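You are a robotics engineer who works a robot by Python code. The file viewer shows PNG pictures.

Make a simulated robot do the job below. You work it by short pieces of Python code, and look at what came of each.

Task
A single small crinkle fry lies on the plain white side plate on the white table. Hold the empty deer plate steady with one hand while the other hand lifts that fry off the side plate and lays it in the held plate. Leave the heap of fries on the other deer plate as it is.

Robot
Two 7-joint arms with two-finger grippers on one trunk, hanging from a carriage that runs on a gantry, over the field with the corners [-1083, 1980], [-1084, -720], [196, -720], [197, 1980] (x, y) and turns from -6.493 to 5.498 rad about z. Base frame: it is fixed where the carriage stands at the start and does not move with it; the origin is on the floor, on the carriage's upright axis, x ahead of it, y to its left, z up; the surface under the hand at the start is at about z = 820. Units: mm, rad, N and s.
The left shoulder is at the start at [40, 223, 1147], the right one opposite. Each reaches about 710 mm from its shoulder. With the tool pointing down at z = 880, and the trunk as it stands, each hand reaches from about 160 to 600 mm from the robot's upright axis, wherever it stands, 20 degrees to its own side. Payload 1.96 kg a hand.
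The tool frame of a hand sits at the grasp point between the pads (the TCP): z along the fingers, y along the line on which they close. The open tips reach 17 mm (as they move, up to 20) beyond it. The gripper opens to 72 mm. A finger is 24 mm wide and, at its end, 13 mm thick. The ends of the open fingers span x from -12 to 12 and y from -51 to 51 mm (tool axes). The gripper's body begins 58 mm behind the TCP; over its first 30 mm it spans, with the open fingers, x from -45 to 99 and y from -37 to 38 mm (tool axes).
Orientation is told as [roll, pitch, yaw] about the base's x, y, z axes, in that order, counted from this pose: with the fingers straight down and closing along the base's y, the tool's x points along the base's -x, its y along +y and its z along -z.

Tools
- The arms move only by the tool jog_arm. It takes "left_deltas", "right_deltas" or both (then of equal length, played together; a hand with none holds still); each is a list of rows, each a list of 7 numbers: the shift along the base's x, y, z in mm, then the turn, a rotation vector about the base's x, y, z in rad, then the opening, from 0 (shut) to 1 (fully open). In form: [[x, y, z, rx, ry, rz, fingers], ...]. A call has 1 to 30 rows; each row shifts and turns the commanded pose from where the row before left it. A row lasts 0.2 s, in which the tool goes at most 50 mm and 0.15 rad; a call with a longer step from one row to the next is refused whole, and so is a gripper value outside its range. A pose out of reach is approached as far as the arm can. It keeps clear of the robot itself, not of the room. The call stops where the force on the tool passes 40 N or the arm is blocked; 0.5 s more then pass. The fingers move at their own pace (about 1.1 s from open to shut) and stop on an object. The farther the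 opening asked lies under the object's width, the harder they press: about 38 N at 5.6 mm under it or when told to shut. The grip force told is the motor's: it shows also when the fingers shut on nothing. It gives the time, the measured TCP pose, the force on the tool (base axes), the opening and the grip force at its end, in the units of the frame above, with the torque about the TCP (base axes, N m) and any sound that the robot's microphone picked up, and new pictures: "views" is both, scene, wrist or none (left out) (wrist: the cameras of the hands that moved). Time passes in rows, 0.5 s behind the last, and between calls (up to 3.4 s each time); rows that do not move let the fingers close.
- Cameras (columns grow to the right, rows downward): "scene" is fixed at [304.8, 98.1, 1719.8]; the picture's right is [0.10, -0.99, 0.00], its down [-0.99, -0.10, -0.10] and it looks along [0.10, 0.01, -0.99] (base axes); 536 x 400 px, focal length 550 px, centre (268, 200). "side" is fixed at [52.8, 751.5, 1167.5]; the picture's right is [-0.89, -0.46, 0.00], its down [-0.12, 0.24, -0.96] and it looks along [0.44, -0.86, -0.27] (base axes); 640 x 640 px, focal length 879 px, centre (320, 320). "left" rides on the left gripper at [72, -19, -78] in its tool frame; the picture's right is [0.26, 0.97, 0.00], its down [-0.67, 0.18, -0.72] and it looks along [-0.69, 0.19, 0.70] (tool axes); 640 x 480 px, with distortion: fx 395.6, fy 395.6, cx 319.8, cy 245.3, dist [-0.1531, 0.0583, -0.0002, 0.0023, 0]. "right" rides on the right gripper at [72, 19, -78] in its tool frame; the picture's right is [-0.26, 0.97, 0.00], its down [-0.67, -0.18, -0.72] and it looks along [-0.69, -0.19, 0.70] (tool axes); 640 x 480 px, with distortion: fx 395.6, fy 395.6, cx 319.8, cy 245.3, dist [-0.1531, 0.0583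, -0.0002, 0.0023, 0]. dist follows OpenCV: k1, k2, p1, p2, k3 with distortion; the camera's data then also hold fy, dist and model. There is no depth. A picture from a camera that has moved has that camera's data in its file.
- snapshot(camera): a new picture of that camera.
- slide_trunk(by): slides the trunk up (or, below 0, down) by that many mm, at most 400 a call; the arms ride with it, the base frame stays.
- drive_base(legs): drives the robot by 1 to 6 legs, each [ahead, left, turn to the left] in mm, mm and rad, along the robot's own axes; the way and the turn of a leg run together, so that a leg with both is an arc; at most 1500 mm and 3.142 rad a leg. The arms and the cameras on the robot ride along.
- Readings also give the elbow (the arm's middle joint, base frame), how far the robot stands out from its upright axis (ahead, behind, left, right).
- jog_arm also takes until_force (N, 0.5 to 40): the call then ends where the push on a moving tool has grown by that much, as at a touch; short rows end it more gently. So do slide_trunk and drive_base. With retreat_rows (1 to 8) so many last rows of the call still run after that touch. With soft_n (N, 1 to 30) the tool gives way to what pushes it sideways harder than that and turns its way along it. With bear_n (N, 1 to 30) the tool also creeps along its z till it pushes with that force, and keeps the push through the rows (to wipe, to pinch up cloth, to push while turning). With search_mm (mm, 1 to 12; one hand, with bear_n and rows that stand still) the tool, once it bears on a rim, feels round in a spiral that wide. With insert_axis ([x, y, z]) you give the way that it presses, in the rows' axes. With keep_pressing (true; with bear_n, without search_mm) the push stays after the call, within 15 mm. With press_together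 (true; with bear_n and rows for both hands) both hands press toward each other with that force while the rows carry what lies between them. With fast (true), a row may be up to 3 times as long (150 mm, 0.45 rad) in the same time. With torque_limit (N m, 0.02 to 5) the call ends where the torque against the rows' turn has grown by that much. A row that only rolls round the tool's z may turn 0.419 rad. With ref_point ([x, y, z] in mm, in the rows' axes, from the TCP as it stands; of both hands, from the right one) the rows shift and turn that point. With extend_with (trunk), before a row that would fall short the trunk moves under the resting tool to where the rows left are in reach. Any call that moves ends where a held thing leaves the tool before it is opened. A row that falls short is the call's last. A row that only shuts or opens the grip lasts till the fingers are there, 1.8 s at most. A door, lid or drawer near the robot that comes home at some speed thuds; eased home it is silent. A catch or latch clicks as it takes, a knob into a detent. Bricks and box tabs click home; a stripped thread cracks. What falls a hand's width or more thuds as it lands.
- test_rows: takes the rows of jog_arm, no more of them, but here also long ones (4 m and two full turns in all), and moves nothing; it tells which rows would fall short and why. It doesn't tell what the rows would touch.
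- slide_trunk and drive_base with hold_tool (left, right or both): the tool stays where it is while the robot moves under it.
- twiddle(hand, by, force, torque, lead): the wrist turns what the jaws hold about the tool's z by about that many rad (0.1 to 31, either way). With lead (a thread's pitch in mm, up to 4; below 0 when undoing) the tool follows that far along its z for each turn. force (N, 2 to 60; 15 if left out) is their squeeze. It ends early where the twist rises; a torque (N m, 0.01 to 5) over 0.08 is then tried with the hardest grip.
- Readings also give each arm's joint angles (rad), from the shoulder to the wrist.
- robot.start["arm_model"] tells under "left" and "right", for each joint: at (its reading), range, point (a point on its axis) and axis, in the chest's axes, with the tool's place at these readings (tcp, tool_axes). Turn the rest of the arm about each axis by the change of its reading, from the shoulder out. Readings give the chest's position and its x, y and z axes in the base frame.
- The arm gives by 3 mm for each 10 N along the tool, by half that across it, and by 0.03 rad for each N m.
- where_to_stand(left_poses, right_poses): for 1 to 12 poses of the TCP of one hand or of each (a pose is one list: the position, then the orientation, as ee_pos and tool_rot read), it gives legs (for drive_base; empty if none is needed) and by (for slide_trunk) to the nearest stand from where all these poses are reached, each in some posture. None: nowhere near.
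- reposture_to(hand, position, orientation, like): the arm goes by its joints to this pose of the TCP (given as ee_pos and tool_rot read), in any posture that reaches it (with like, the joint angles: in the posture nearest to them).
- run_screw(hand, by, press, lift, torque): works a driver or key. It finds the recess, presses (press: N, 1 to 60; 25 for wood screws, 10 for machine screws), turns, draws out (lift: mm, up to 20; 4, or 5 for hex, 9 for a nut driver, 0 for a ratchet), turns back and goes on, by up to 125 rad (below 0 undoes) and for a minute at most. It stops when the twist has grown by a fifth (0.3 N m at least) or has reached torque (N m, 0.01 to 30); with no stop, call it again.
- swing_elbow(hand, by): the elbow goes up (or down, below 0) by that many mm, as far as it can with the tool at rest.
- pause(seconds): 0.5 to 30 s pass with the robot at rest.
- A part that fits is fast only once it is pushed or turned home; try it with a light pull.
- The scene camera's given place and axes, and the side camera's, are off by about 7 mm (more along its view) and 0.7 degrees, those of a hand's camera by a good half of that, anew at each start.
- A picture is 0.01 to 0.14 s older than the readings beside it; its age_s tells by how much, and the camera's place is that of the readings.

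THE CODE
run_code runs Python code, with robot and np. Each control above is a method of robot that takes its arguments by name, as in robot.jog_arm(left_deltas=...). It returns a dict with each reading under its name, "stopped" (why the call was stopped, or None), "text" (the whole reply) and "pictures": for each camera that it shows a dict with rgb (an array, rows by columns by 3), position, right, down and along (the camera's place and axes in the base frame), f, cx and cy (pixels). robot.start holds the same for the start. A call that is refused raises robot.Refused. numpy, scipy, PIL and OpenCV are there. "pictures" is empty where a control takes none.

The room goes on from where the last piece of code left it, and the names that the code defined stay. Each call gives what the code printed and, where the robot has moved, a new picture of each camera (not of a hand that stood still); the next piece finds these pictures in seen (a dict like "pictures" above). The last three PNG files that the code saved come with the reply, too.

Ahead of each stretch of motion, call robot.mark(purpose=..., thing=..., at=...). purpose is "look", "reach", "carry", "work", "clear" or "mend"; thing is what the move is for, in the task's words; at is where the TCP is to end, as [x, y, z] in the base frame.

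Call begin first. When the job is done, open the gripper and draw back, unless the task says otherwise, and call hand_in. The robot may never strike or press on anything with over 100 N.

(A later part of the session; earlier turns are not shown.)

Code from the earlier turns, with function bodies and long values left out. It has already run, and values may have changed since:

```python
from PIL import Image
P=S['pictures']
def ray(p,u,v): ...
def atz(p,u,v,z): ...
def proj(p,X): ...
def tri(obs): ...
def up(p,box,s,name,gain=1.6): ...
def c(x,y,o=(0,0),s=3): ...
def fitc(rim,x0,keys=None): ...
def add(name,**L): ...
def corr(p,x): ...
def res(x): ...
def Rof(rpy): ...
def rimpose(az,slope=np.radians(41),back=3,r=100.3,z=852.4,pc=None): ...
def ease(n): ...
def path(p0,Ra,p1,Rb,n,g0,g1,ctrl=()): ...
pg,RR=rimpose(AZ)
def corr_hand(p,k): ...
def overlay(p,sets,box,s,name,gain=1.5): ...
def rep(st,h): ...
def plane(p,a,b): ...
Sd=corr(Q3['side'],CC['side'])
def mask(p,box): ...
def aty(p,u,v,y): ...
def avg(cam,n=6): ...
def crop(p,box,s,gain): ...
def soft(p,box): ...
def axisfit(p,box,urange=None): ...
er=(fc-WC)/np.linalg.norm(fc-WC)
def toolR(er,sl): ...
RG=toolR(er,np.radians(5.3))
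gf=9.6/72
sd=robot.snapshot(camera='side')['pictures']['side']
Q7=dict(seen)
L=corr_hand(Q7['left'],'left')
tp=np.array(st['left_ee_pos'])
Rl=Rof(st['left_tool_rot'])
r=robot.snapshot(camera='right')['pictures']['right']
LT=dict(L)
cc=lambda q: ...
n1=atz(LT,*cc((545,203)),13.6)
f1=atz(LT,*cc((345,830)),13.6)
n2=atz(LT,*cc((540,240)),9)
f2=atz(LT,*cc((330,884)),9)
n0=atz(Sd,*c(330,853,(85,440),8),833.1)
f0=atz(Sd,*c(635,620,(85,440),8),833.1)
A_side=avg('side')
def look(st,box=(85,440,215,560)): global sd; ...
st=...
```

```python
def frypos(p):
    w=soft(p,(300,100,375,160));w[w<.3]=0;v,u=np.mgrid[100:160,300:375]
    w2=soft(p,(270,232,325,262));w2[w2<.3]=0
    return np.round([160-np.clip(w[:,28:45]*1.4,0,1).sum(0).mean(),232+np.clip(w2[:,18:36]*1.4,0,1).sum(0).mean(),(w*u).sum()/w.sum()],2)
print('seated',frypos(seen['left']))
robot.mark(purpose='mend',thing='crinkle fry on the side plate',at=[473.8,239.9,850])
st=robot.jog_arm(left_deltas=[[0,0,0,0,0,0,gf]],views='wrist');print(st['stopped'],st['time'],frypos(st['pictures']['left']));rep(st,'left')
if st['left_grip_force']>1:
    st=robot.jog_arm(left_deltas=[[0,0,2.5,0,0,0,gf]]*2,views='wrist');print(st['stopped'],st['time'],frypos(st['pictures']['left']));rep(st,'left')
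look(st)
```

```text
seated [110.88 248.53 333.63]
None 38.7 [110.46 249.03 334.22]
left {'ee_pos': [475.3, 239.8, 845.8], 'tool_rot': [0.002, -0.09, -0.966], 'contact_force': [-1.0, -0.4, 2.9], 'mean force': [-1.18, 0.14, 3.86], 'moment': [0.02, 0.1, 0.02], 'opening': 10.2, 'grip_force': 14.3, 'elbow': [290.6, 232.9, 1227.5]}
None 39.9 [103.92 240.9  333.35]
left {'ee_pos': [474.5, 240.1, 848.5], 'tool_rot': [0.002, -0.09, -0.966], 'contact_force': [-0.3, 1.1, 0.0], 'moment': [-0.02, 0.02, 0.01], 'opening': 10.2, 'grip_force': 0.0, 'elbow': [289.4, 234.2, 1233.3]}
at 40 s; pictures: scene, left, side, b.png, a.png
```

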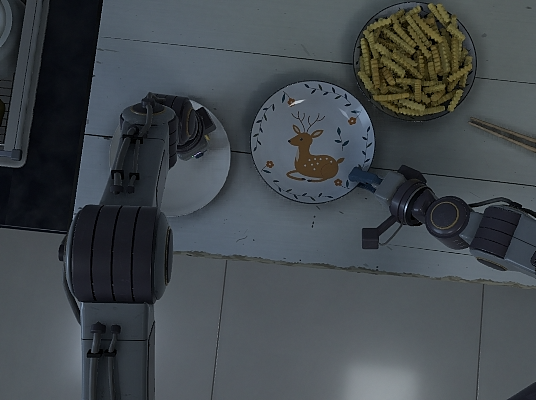

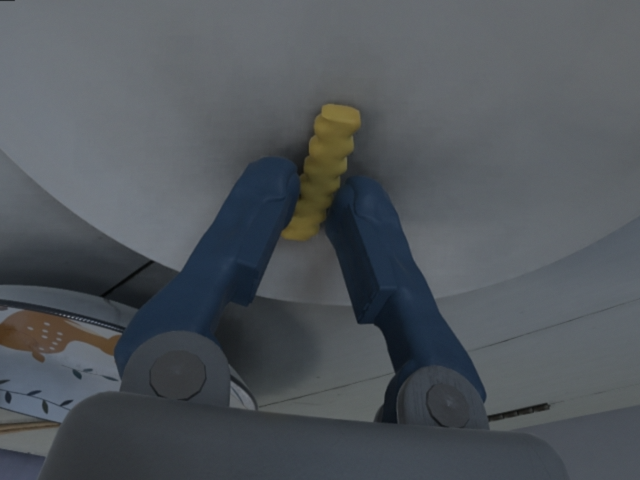

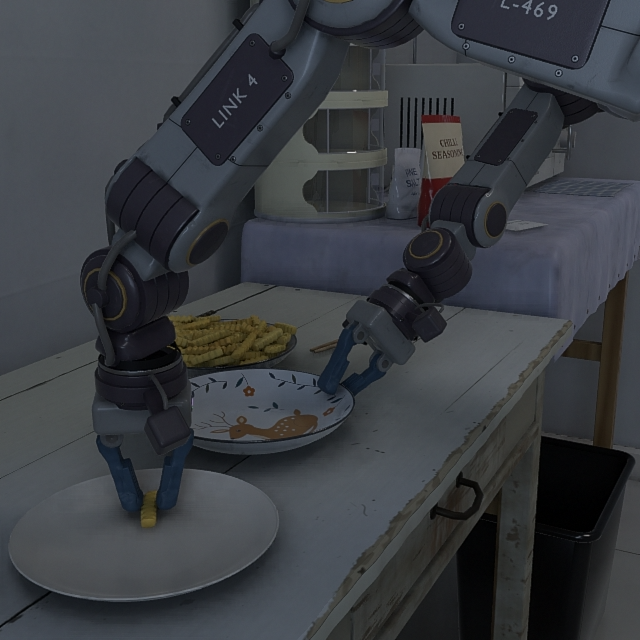

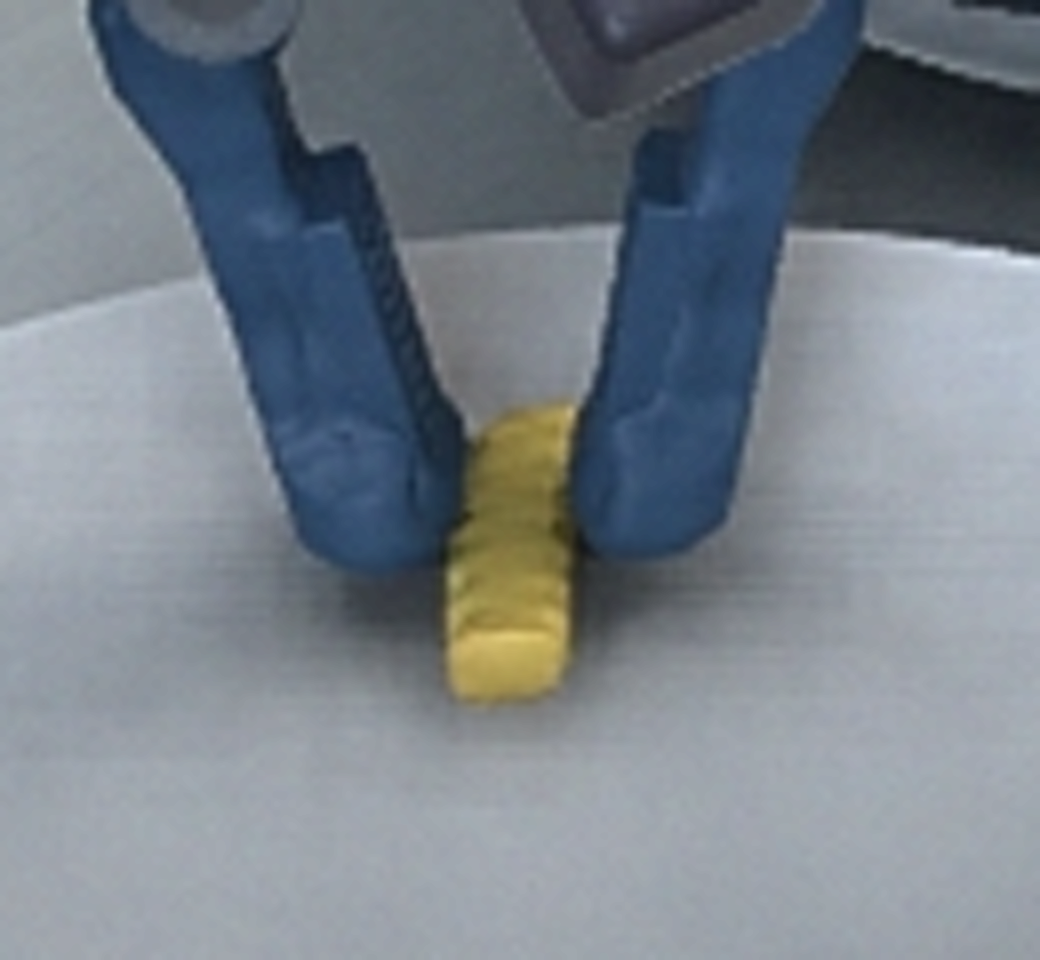

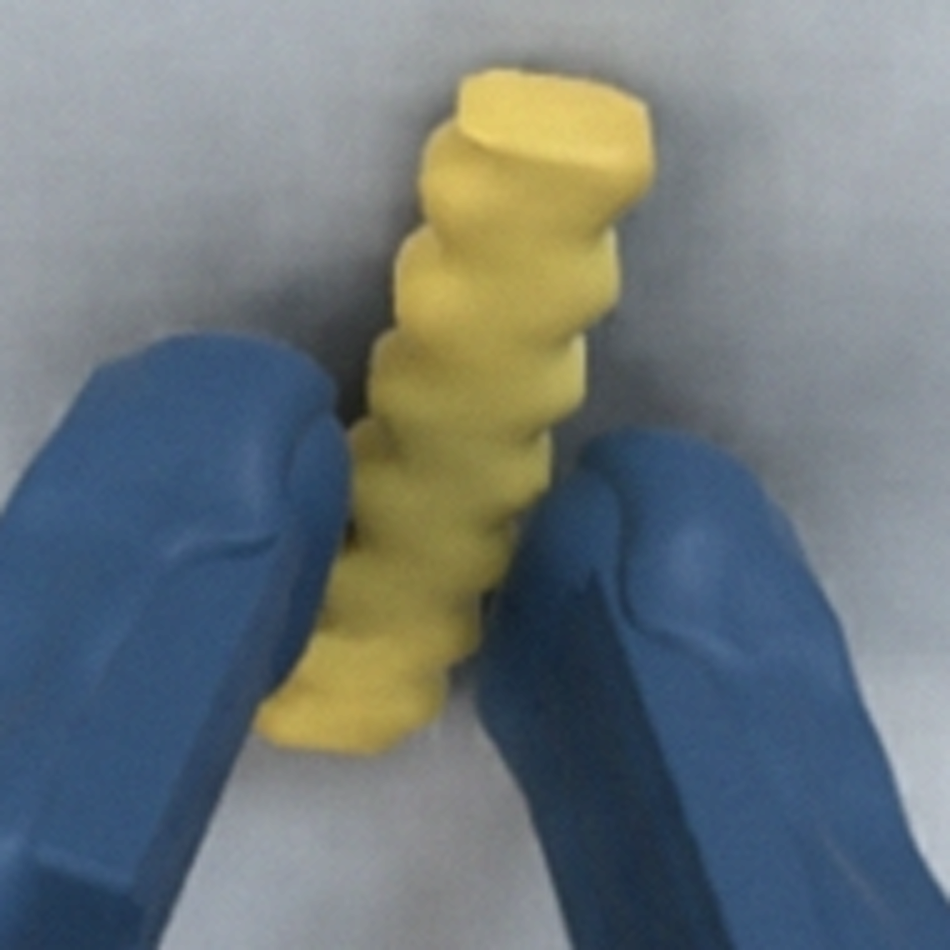

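```python
print(st['text'])
for i in range(3):
    s2=robot.pause(seconds=0.5);print(s2['time'],s2['left_opening'],s2['left_grip_force'],s2['left_ee_pos'],s2['left_contact_force'],s2['right_opening'],s2['right_grip_force'])
print(frypos(robot.snapshot(camera='left')['pictures']['left']))
```

```text
time: 39.9
left_ee_pos: [474.5, 240.1, 848.5]
left_tool_rot: [0.002, -0.09, -0.966]
left_contact_force: [-0.3, 1.1, 0.0]
left_moment: [-0.02, 0.02, 0.01]
left_opening: 10.2
left_grip_force: 0.0
left_joint angles: [1.998, 0.028, -0.117, 1.398, -0.201, -0.545, -0.929]
left_elbow: [289.4, 234.2, 1233.3]
right_ee_pos: [437.2, -34.6, 855.2]
right_tool_rot: [0.846, -0.013, -0.52]
right_contact_force: [1.6, 0.9, 0.6]
right_moment: [-0.17, -0.07, 0.02]
right_opening: 3.9
right_grip_force: 35.7
right_joint angles: [1.723, 0.45, 0.7, 1.754, -0.079, 0.15, 0.124]
right_elbow: [283.8, -319.8, 1160.9]
left joints allow a turn about the tool's z of: [2.793, -4.887]
trunk travel left (down, up): [-470.0, 370.0]
robot x, y, heading: [0.7, 1.0, 0.001]
stands out: [515.0, 94.0, 318.0, 392.0]
chest position: [0.7, 1.1, 1147.7]
chest axes: [[1.0, 0.0, 0.0002], [0.0, 1.0, 0.0001], [-0.0002, -0.0001, 1.0]]
40.4 10.2 0.0 [474.5, 240.2, 848.4] [0.1, -0.9, -0.7] 3.9 35.9
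40.9 10.2 0.1 [474.5, 240.1, 848.4] [-0.5, 0.3, 0.7] 3.9 35.4
41.4 10.2 0.1 [474.5, 240.1, 848.4] [-0.2, 0.8, 1.3] 3.9 35.8
[104.09 241.07 333.23]
at 42 s; pictures: scene, side
```

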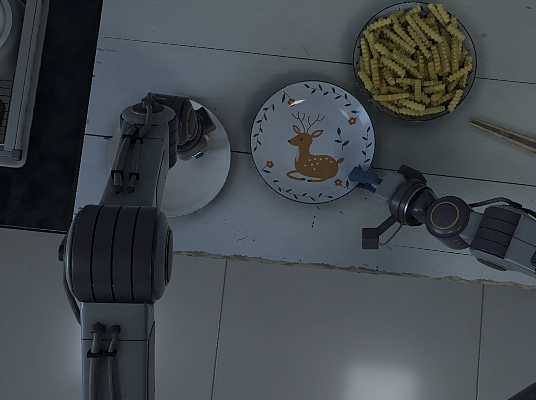

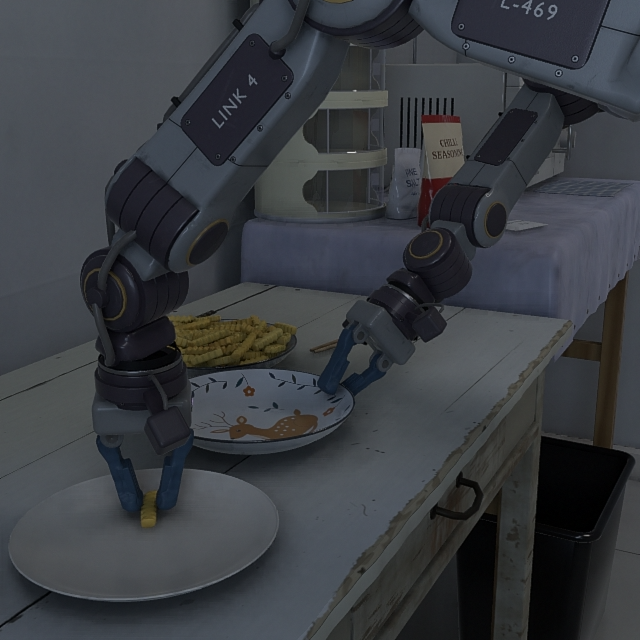

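```python
RG2=toolR(er,np.radians(10))
robot.mark(purpose='mend',thing='crinkle fry on the side plate',at=[float(474.5+18*er[0]),float(240+18*er[1]),851])
gf=8.8/72
st=robot.jog_arm(left_deltas=[[0,0,0,0,0,0,14.5/72],[0,0,-2.4,0,0,0,14.5/72],[0,0,-2.2,0,0,0,14.5/72],[0,0,0,0,0,0,14.5/72],[0,0,0,0,0,0,gf]],views='wrist');print(st['stopped'],st['time'],frypos(st['pictures']['left']));rep(st,'left')
if st['left_grip_force']>1:
    st=robot.jog_arm(left_deltas=path([0,0,0],RG,[*(17*er),6],RG2,5,gf,gf),views='wrist');print(st['stopped'],st['time'],frypos(st['pictures']['left']));rep(st,'left')
look(st)
```

```text
None 43.2 [112.4  250.03 333.63]
left {'ee_pos': [474.7, 239.6, 846.2], 'tool_rot': [0.002, -0.09, -0.966], 'contact_force': [-0.3, -0.6, 2.3], 'mean force': [-0.52, -0.27, 2.02], 'moment': [0.02, 0.02, -0.05], 'opening': 10.2, 'grip_force': 5.1, 'elbow': [287.6, 232.9, 1228.5]}
None 44.5 [112.79 249.82 333.77]
left {'ee_pos': [482.7, 225.6, 851.5], 'tool_rot': [0.002, -0.173, -0.966], 'contact_force': [0.1, -0.4, -0.2], 'moment': [0.02, 0.03, 0.0], 'opening': 10.2, 'grip_force': 4.7, 'elbow': [290.9, 237.4, 1228.4]}
at 45 s; pictures: scene, left, side, b.png, a.png
```

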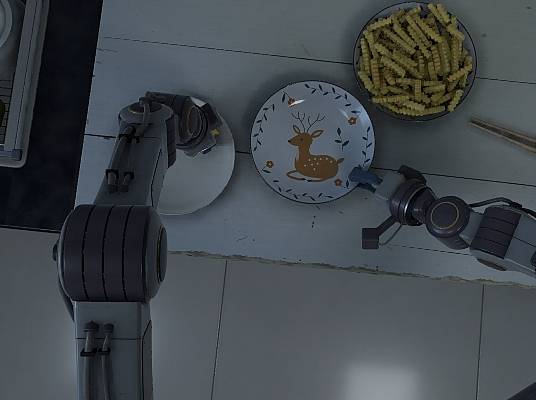

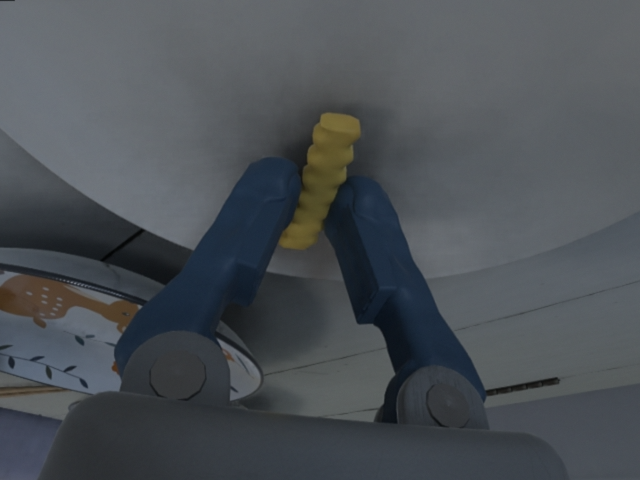

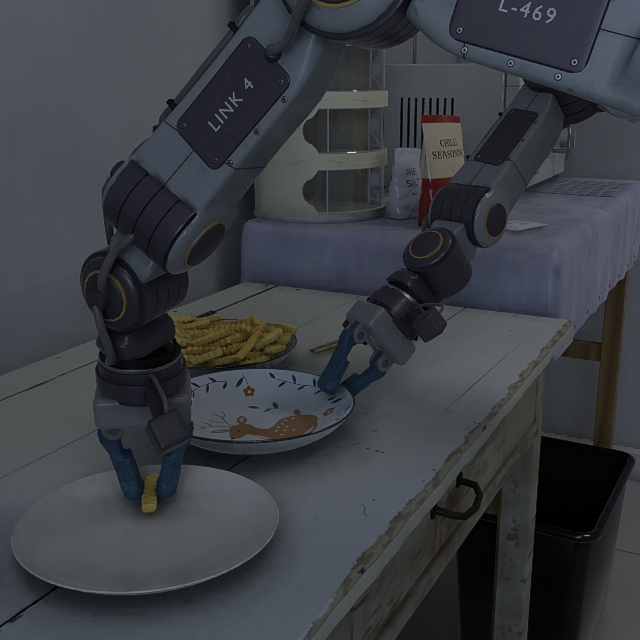

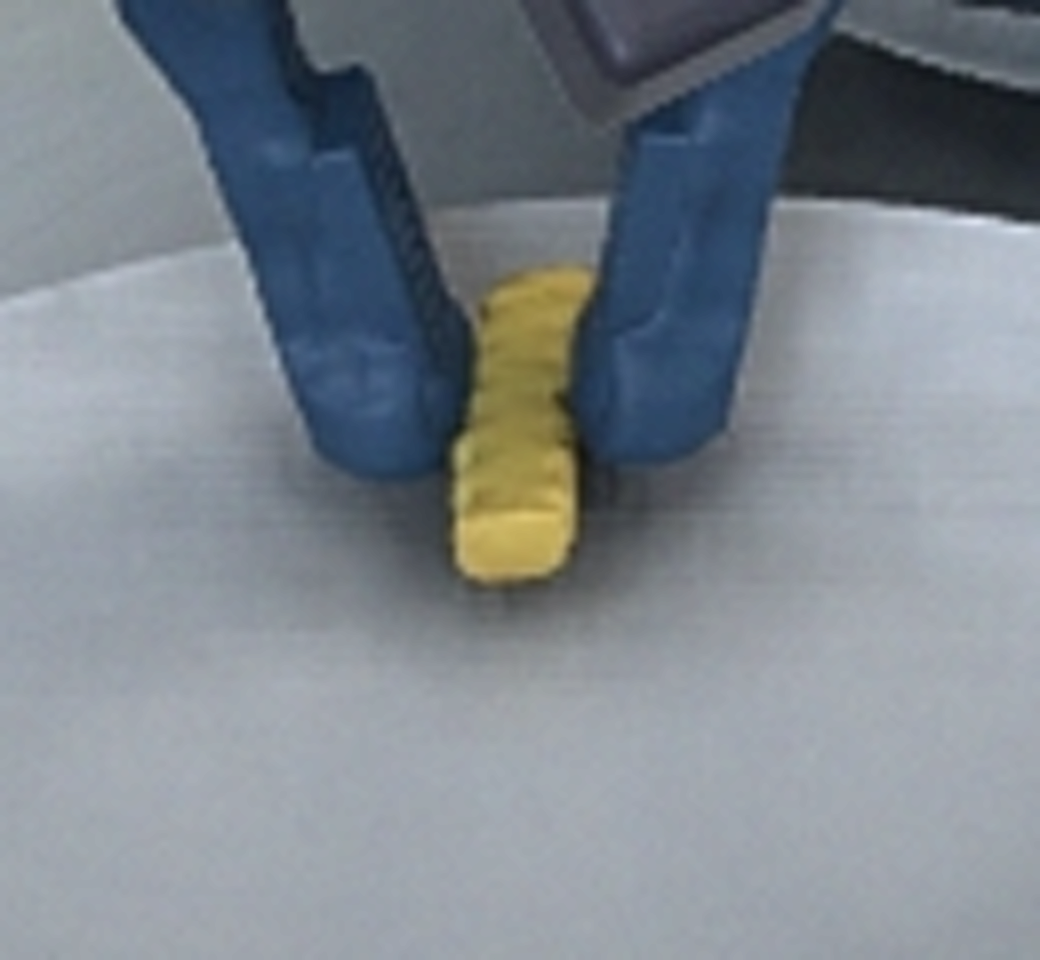

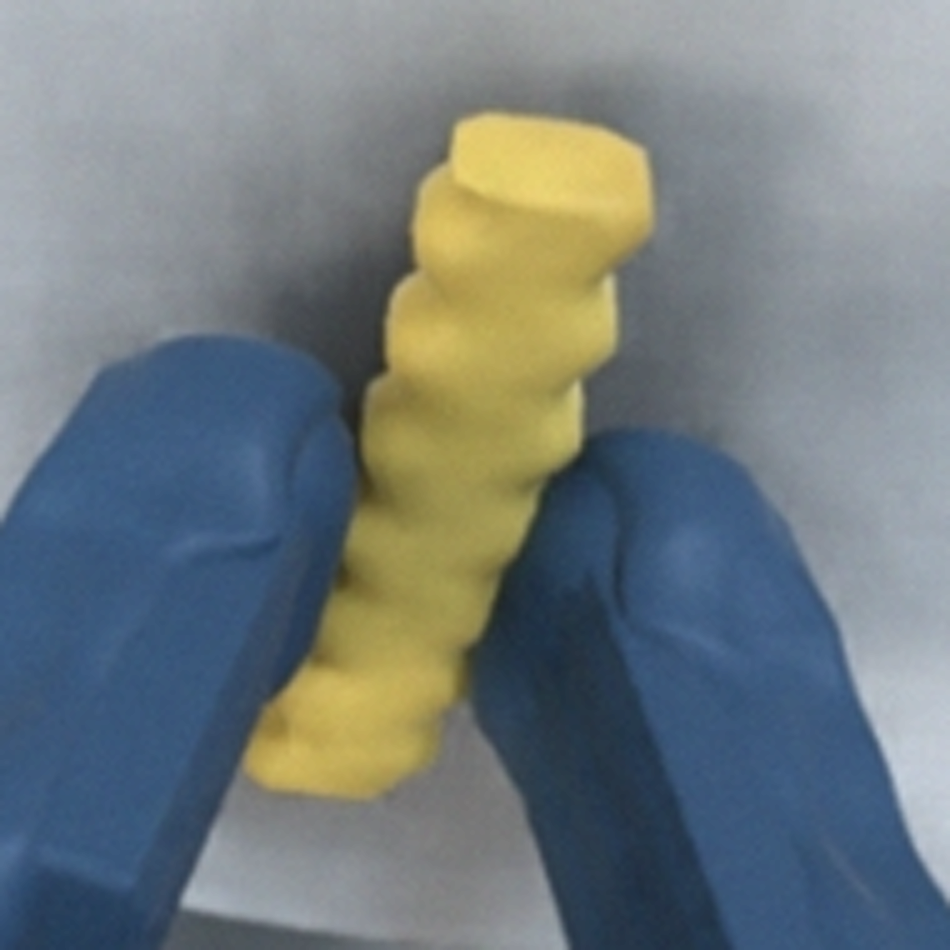

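```python
robot.mark(purpose='carry',thing='crinkle fry into the held deer plate',at=[488,62,848.5])
print(frypos(seen['left']))
st=robot.jog_arm(left_deltas=[[0,0,z,0,0,0,gf] for z in(3,5,3)],views='wrist');print(st['stopped'],st['time'],frypos(st['pictures']['left']));rep(st,'left');rep(st,'right')
look(st)
print(frypos(robot.snapshot(camera='left')['pictures']['left']))
```

```text
[112.83 249.83 333.74]
None 45.5 [113.21 249.7  333.96]
left {'ee_pos': [484.7, 224.5, 862.5], 'tool_rot': [0.002, -0.175, -0.966], 'contact_force': [0.2, 0.2, -0.3], 'moment': [0.01, 0.01, -0.01], 'opening': 10.2, 'grip_force': 4.9, 'elbow': [285.9, 239.8, 1238.3]}
right {'ee_pos': [437.0, -34.6, 855.2], 'tool_rot': [0.846, -0.013, -0.52], 'contact_force': [2.0, 1.2, 0.2], 'moment': [-0.11, -0.01, 0.03], 'opening': 3.9, 'grip_force': 35.9, 'elbow': [283.8, -319.8, 1160.9]}
[113.21 249.76 333.93]
at 46 s; pictures: scene, left, side, b.png, a.png
```

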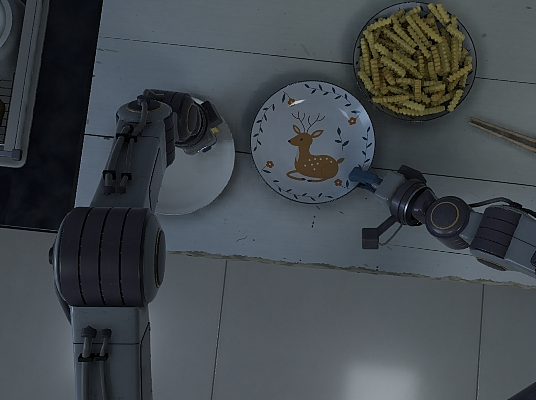

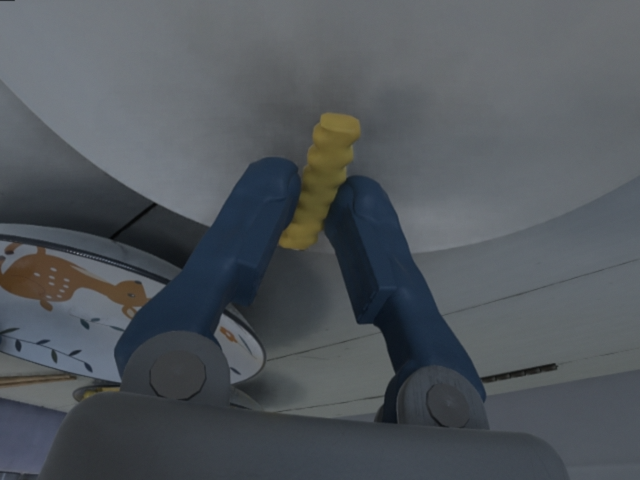

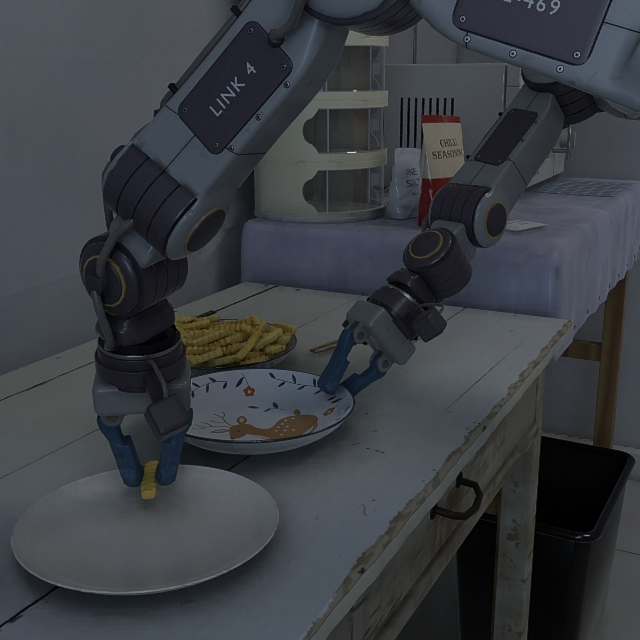

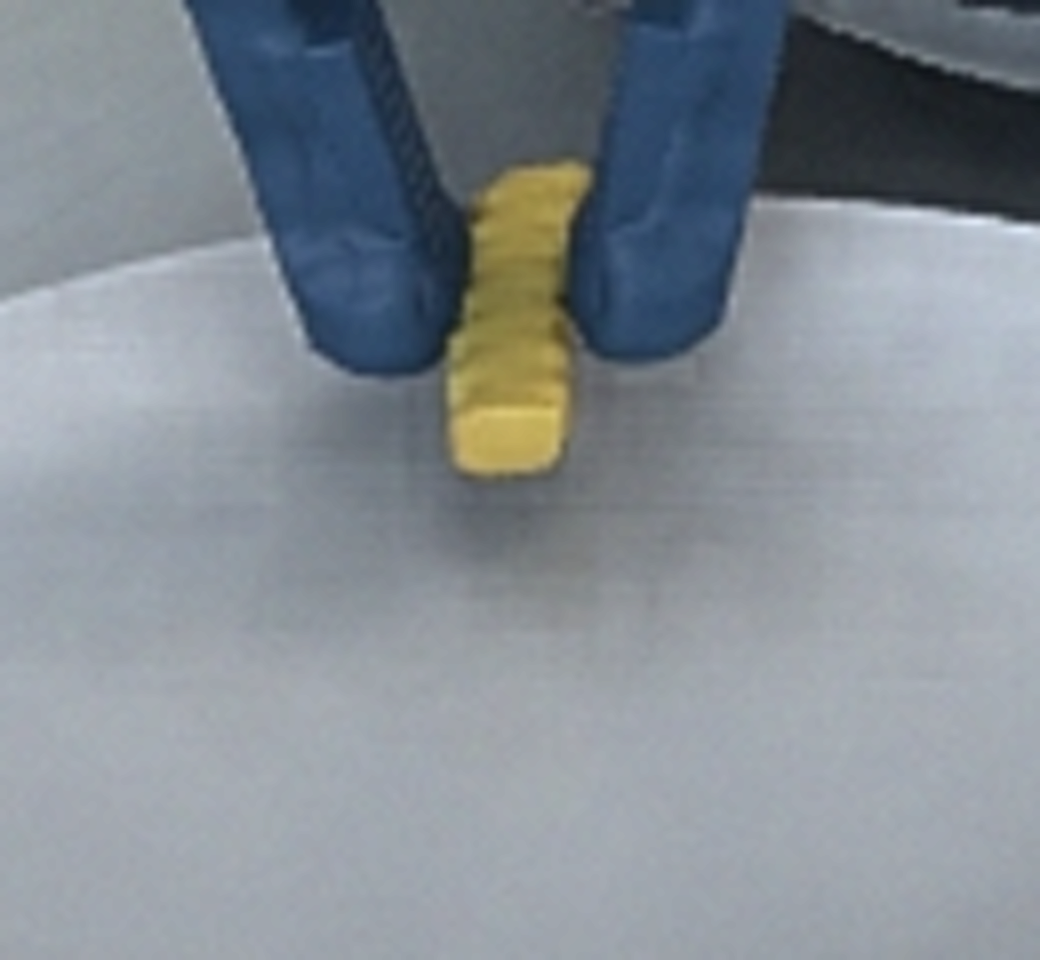

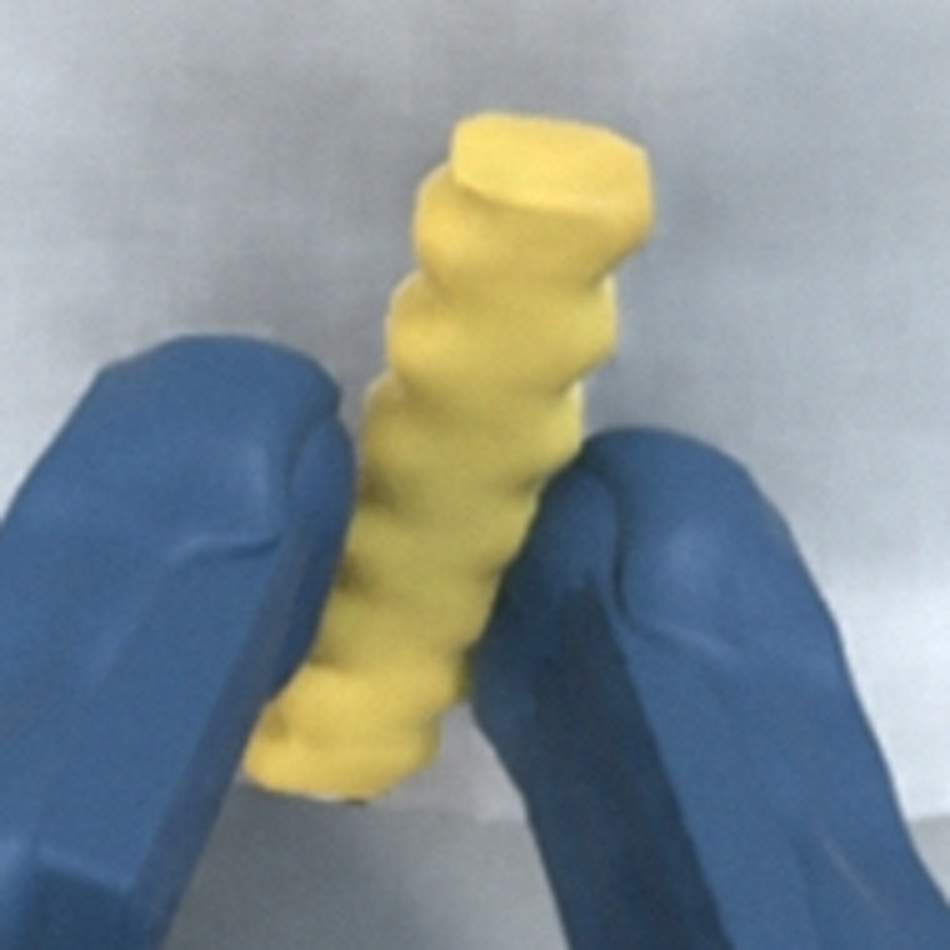

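```python
robot.mark(purpose='carry',thing='crinkle fry into the held deer plate',at=[488,56,848.5])
p0=np.array(st['left_ee_pos']);p1=np.array([488,56,856.])
rows=path(p0,RG2,p1,RG,14,gf,gf,ctrl=[p0+[0,-8,38],(p0+p1)/2+[0,0,42],p1+[0,5,35]])
W=p0+np.cumsum(np.array(rows)[:,:3],0);assert W[(W[:,1]>120)&(W[:,1]<182),2].min()>888,W
st=robot.jog_arm(left_deltas=rows,views='wrist');print(st['stopped'],st['time'],frypos(st['pictures']['left']));rep(st,'left')
if not st['stopped'] and st['left_grip_force']>1:
    st=robot.jog_arm(left_deltas=[[0,0,z,0,0,0,gf] for z in(-2.5,-2,-1.5,-1.2,-1,-1,-1)],until_force=1.8,views='wrist');print(st['stopped'],st['time'],frypos(st['pictures']['left']));rep(st,'left');rep(st,'right')
look(st,(190,350,330,470))
```

```text
None 48.7 [113.4  249.06 333.86]
left {'ee_pos': [486.7, 57.1, 855.3], 'tool_rot': [0.004, -0.096, -0.963], 'contact_force': [0.3, 0.3, -0.9], 'moment': [0.0, 0.01, -0.02], 'opening': 10.2, 'grip_force': 4.7, 'elbow': [283.5, 142.0, 1207.8]}
stopped in row 7 (left hand): the force on the tool changed by as much as was asked; the commanded pose now lies on the row's line, as far along as the tool got 50.7 [113.04 249.05 331.5 ]
left {'ee_pos': [486.9, 57.6, 846.6], 'tool_rot': [0.004, -0.098, -0.963], 'contact_force': [0.2, -0.1, -0.1], 'moment': [-0.02, 0.01, 0.01], 'opening': 10.2, 'grip_force': 4.8, 'elbow': [281.7, 141.9, 1199.6]}
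right {'ee_pos': [437.0, -34.5, 855.3], 'tool_rot': [0.845, -0.013, -0.52], 'contact_force': [0.7, 0.9, -0.1], 'moment': [-0.09, -0.01, 0.01], 'opening': 3.9, 'grip_force': 36.1, 'elbow': [280.4, -322.3, 1164.3]}
at 51 s; pictures: scene, left, side, b.png, a.png
```

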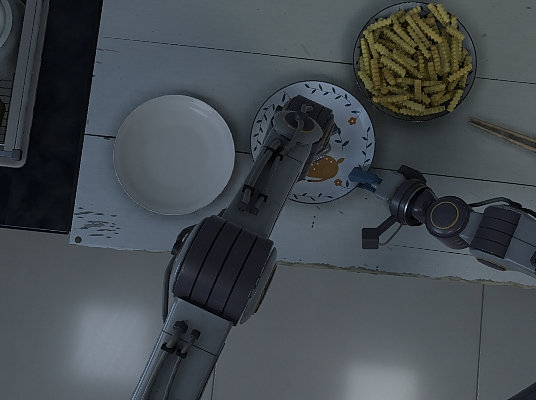

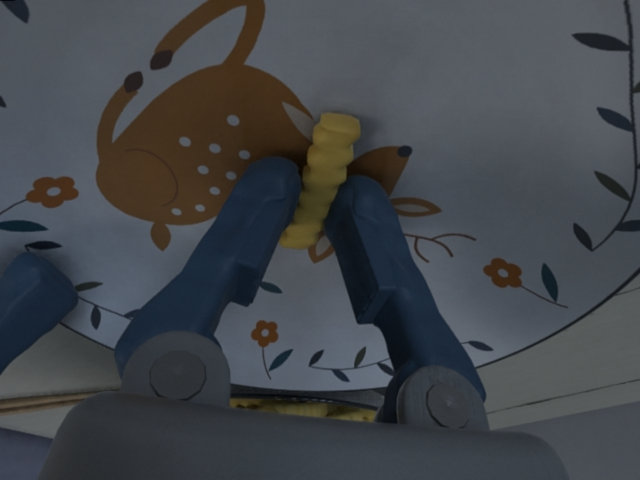

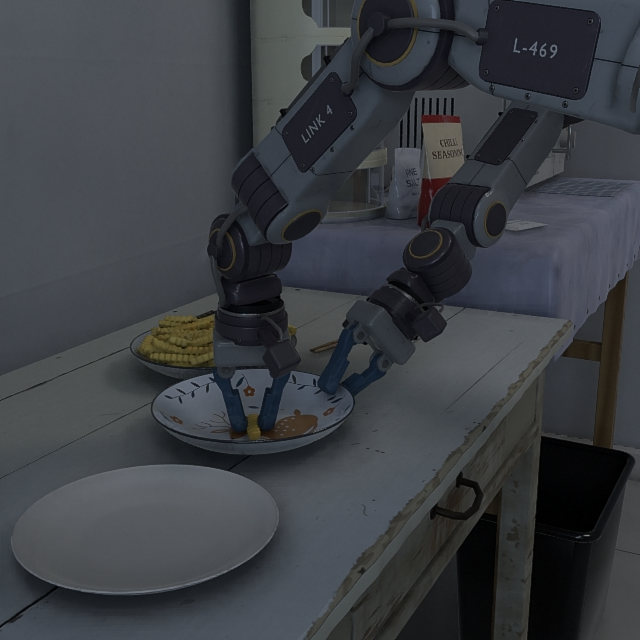

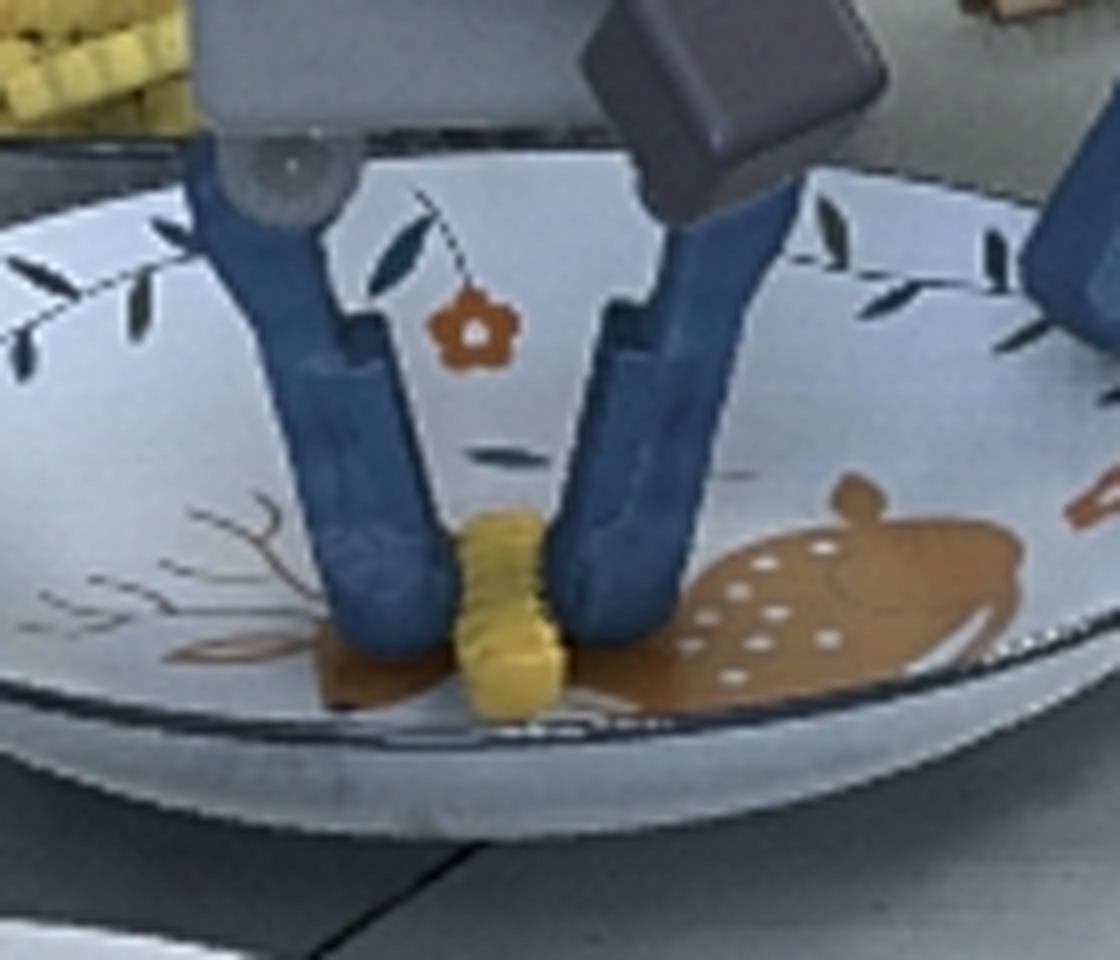

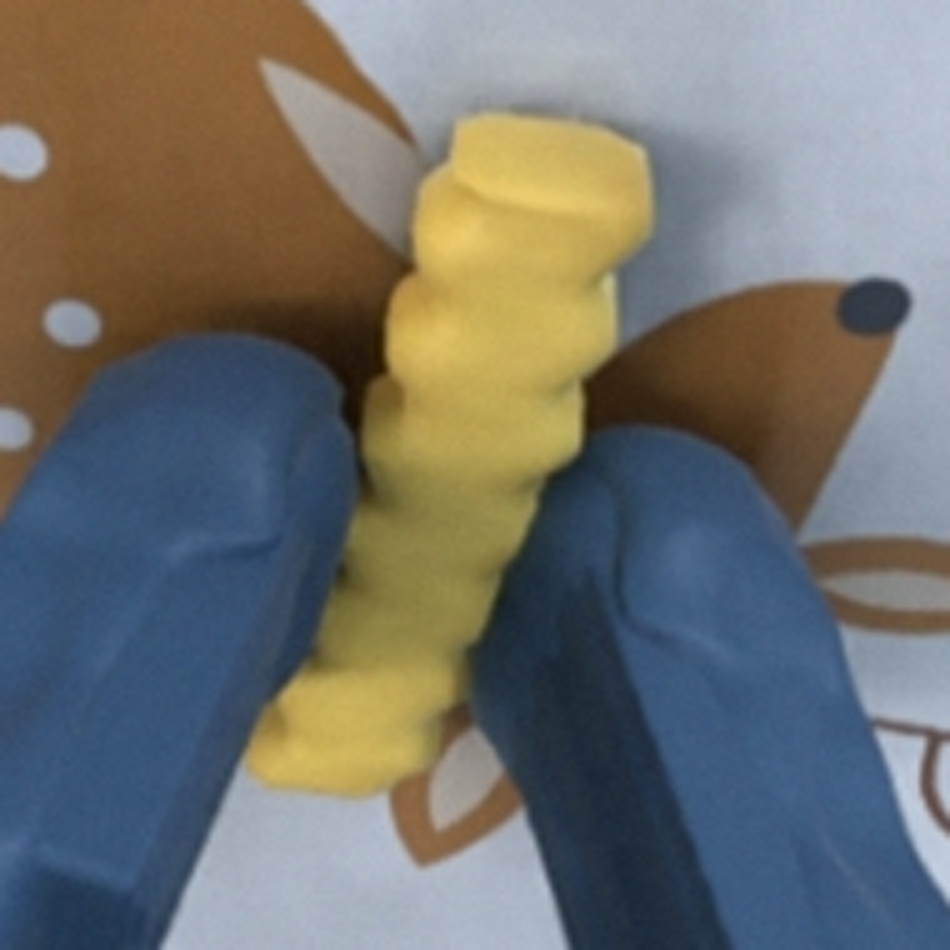

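```python
p1=np.array([420,230,1000.])
robot.mark(purpose='clear',thing='crinkle fry in the deer plate',at=[float(a) for a in p1])
p0=np.array(st['left_ee_pos'])+[0,0,1]
rows=[[0,0,0,0,0,0,22/72]]+path(p0,RG,p1,RG,13,22/72,1,ctrl=[p0+[0,0,70],p0+[0,20,130]])
rows[1][6]=rows[2][6]=22/72
st=robot.jog_arm(left_deltas=rows,views='both');print(st['stopped']);rep(st,'left');rep(st,'right')
```

```text
None
left {'ee_pos': [419.4, 229.2, 1000.4], 'tool_rot': [-0.001, -0.098, -0.962], 'contact_force': [-0.4, -0.5, 0.1], 'moment': [0.0, -0.01, 0.0], 'opening': 72.0, 'grip_force': 0.1, 'elbow': [205.0, 220.6, 1350.1]}
right {'ee_pos': [436.9, -36.0, 854.8], 'tool_rot': [0.842, -0.011, -0.52], 'contact_force': [0.1, -0.1, -0.4], 'moment': [-0.09, 0.0, 0.03], 'opening': 3.9, 'grip_force': 35.8, 'elbow': [283.9, -321.8, 1166.1]}
at 54 s; pictures: scene, left, side
```

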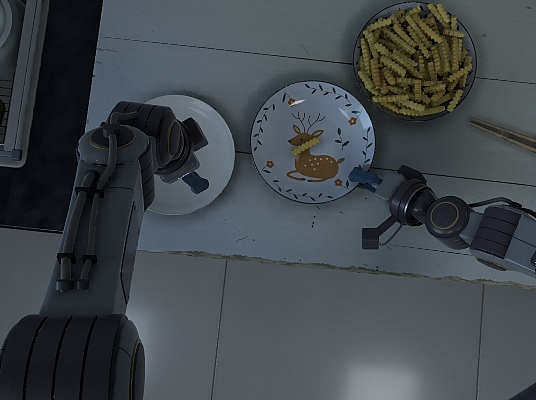

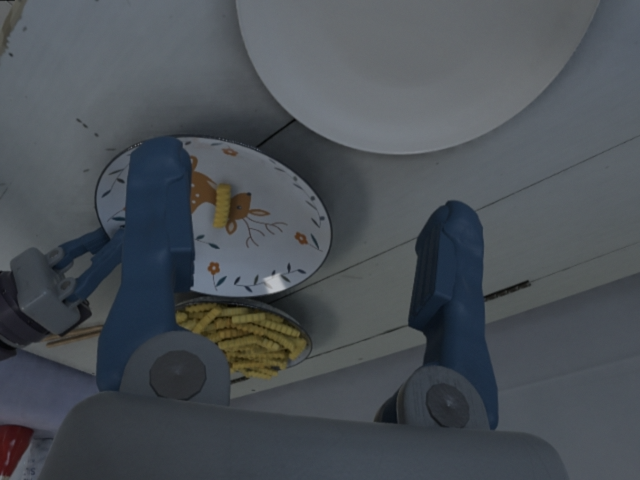

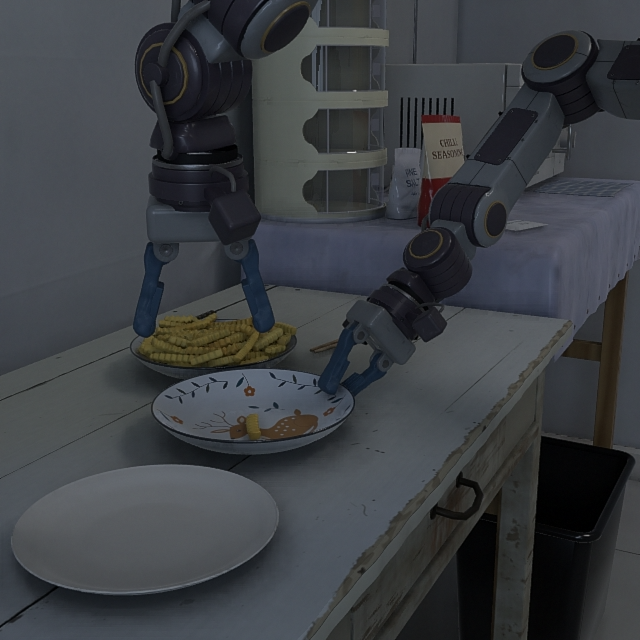

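```python
p0=np.array(st['right_ee_pos']);tz=RR[:,2];p1=p0-tz*110+[0,0,65]
robot.mark(purpose='clear',thing='deer plate',at=[float(a) for a in p1])
rows=path(p0,RR,p1,RR,14,0,0,ctrl=[p0-tz*60,p0-tz*100])
for i,r in enumerate(rows): r[6]=float(np.interp(i,[5,12],[21/72,1]))
st=robot.jog_arm(right_deltas=[[0,0,0,0,0,0,21/72]]+rows,views='both');print(st['text'])
sc=st['pictures']['scene']
Image.fromarray(np.vstack([crop(P['scene'],(100,0,536,230),2.6,1.6),crop(sc,(100,0,536,230),2.6,1.6)])).save('a.png')
```

```text
time: 58.3
left_ee_pos: [419.7, 229.4, 1000.5]
left_tool_rot: [-0.001, -0.097, -0.962]
left_contact_force: [-0.5, -0.1, -0.1]
left_moment: [0.0, -0.06, -0.02]
left_opening: 72.0
left_grip_force: 0.1
left_joint angles: [2.564, -0.016, -0.129, 1.812, -0.216, -0.7, -0.916]
left_elbow: [205.0, 220.6, 1350.1]
right_ee_pos: [395.5, -107.0, 990.4]
right_tool_rot: [0.845, -0.012, -0.52]
right_contact_force: [0.2, -0.6, -0.3]
right_moment: [0.02, 0.06, 0.03]
right_opening: 72.1
right_grip_force: 0.0
right_joint angles: [2.313, 0.822, 0.592, 2.197, 0.155, -0.01, 0.211]
right_elbow: [193.3, -400.4, 1256.0]
right joints allow a turn about the tool's z of: [2.793, -3.316]
trunk travel left (down, up): [-470.0, 370.0]
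robot x, y, heading: [0.7, 1.0, 0.001]
stands out: [471.0, 94.0, 308.0, 476.0]
chest position: [0.5, 1.0, 1147.7]
chest axes: [[1.0, 0.0, 0.0], [0.0, 1.0, 0.0], [0.0, 0.0, 1.0]]
at 58 s; pictures: scene, right, side, a.png
```

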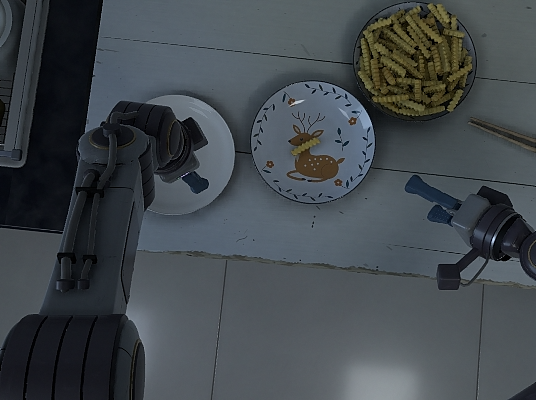

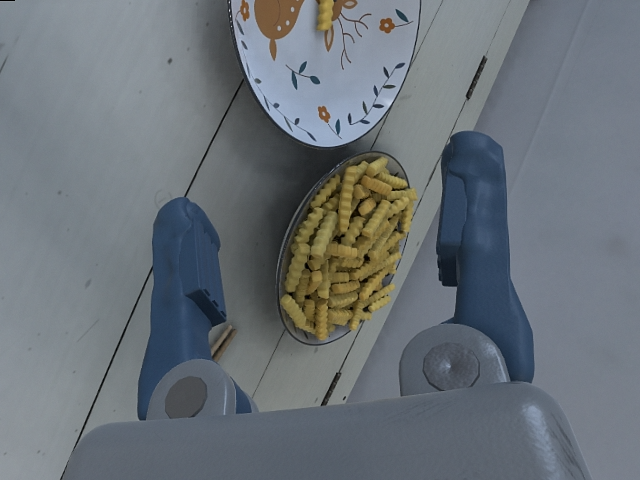

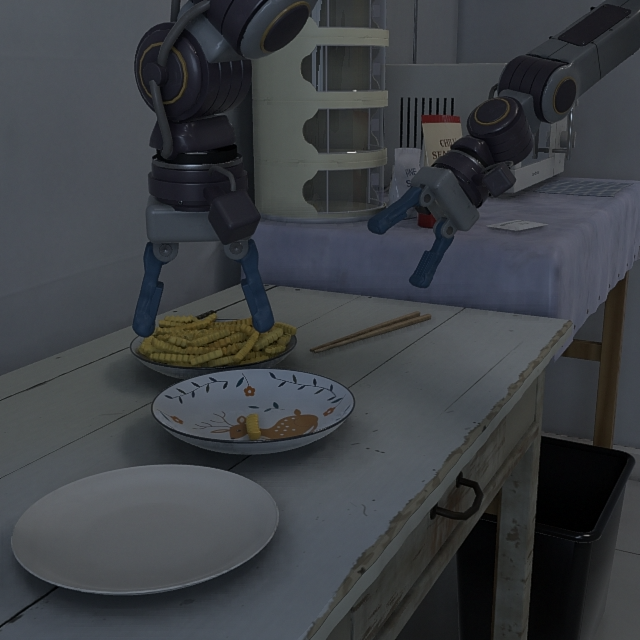

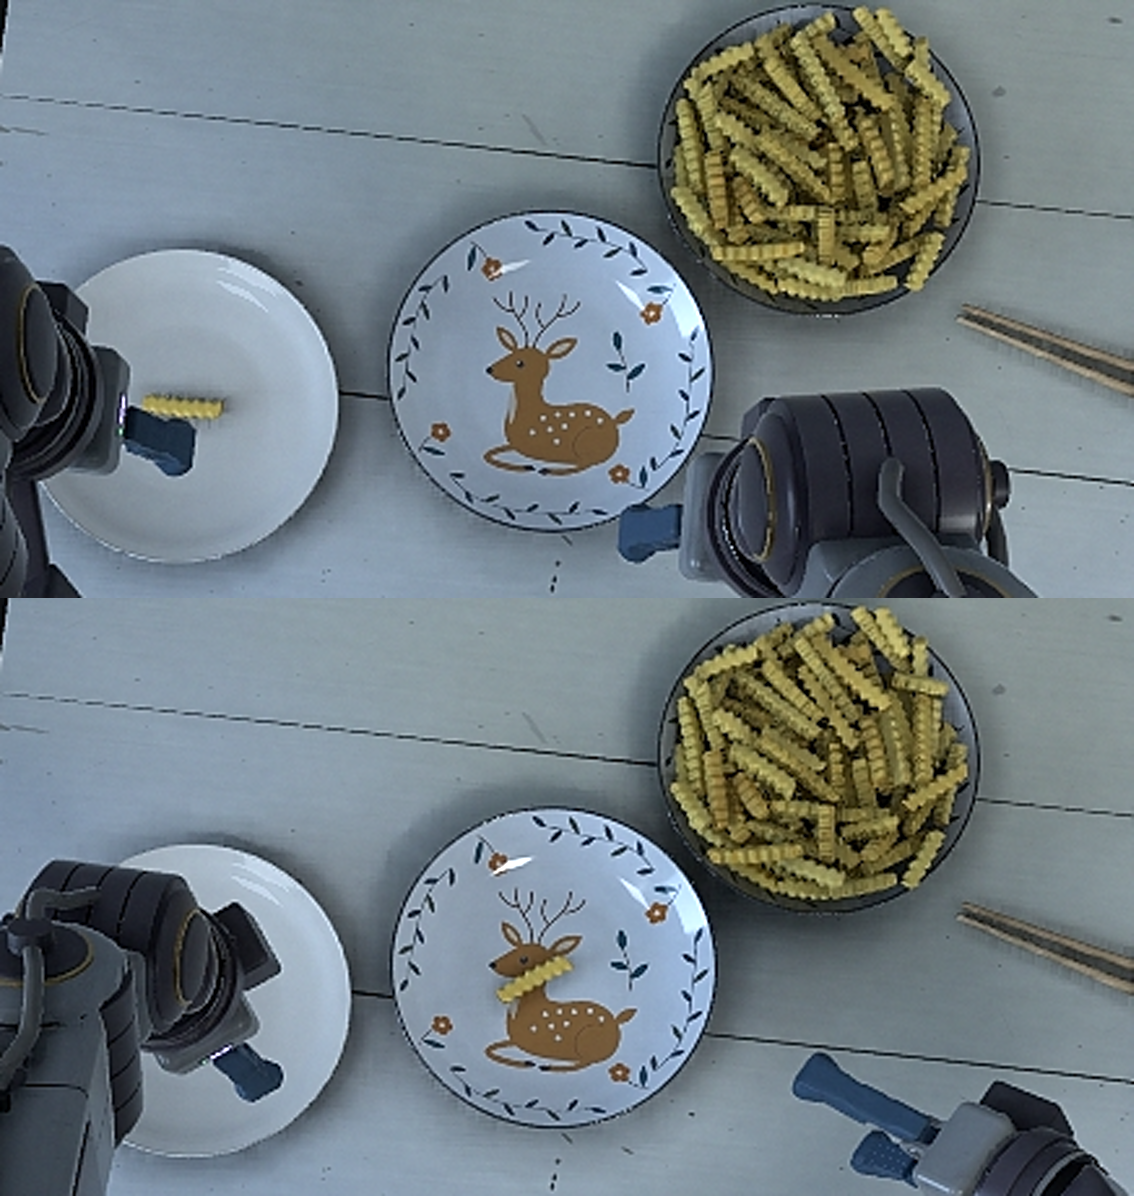

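Request:
hand_in()

```text
Handed in.
```

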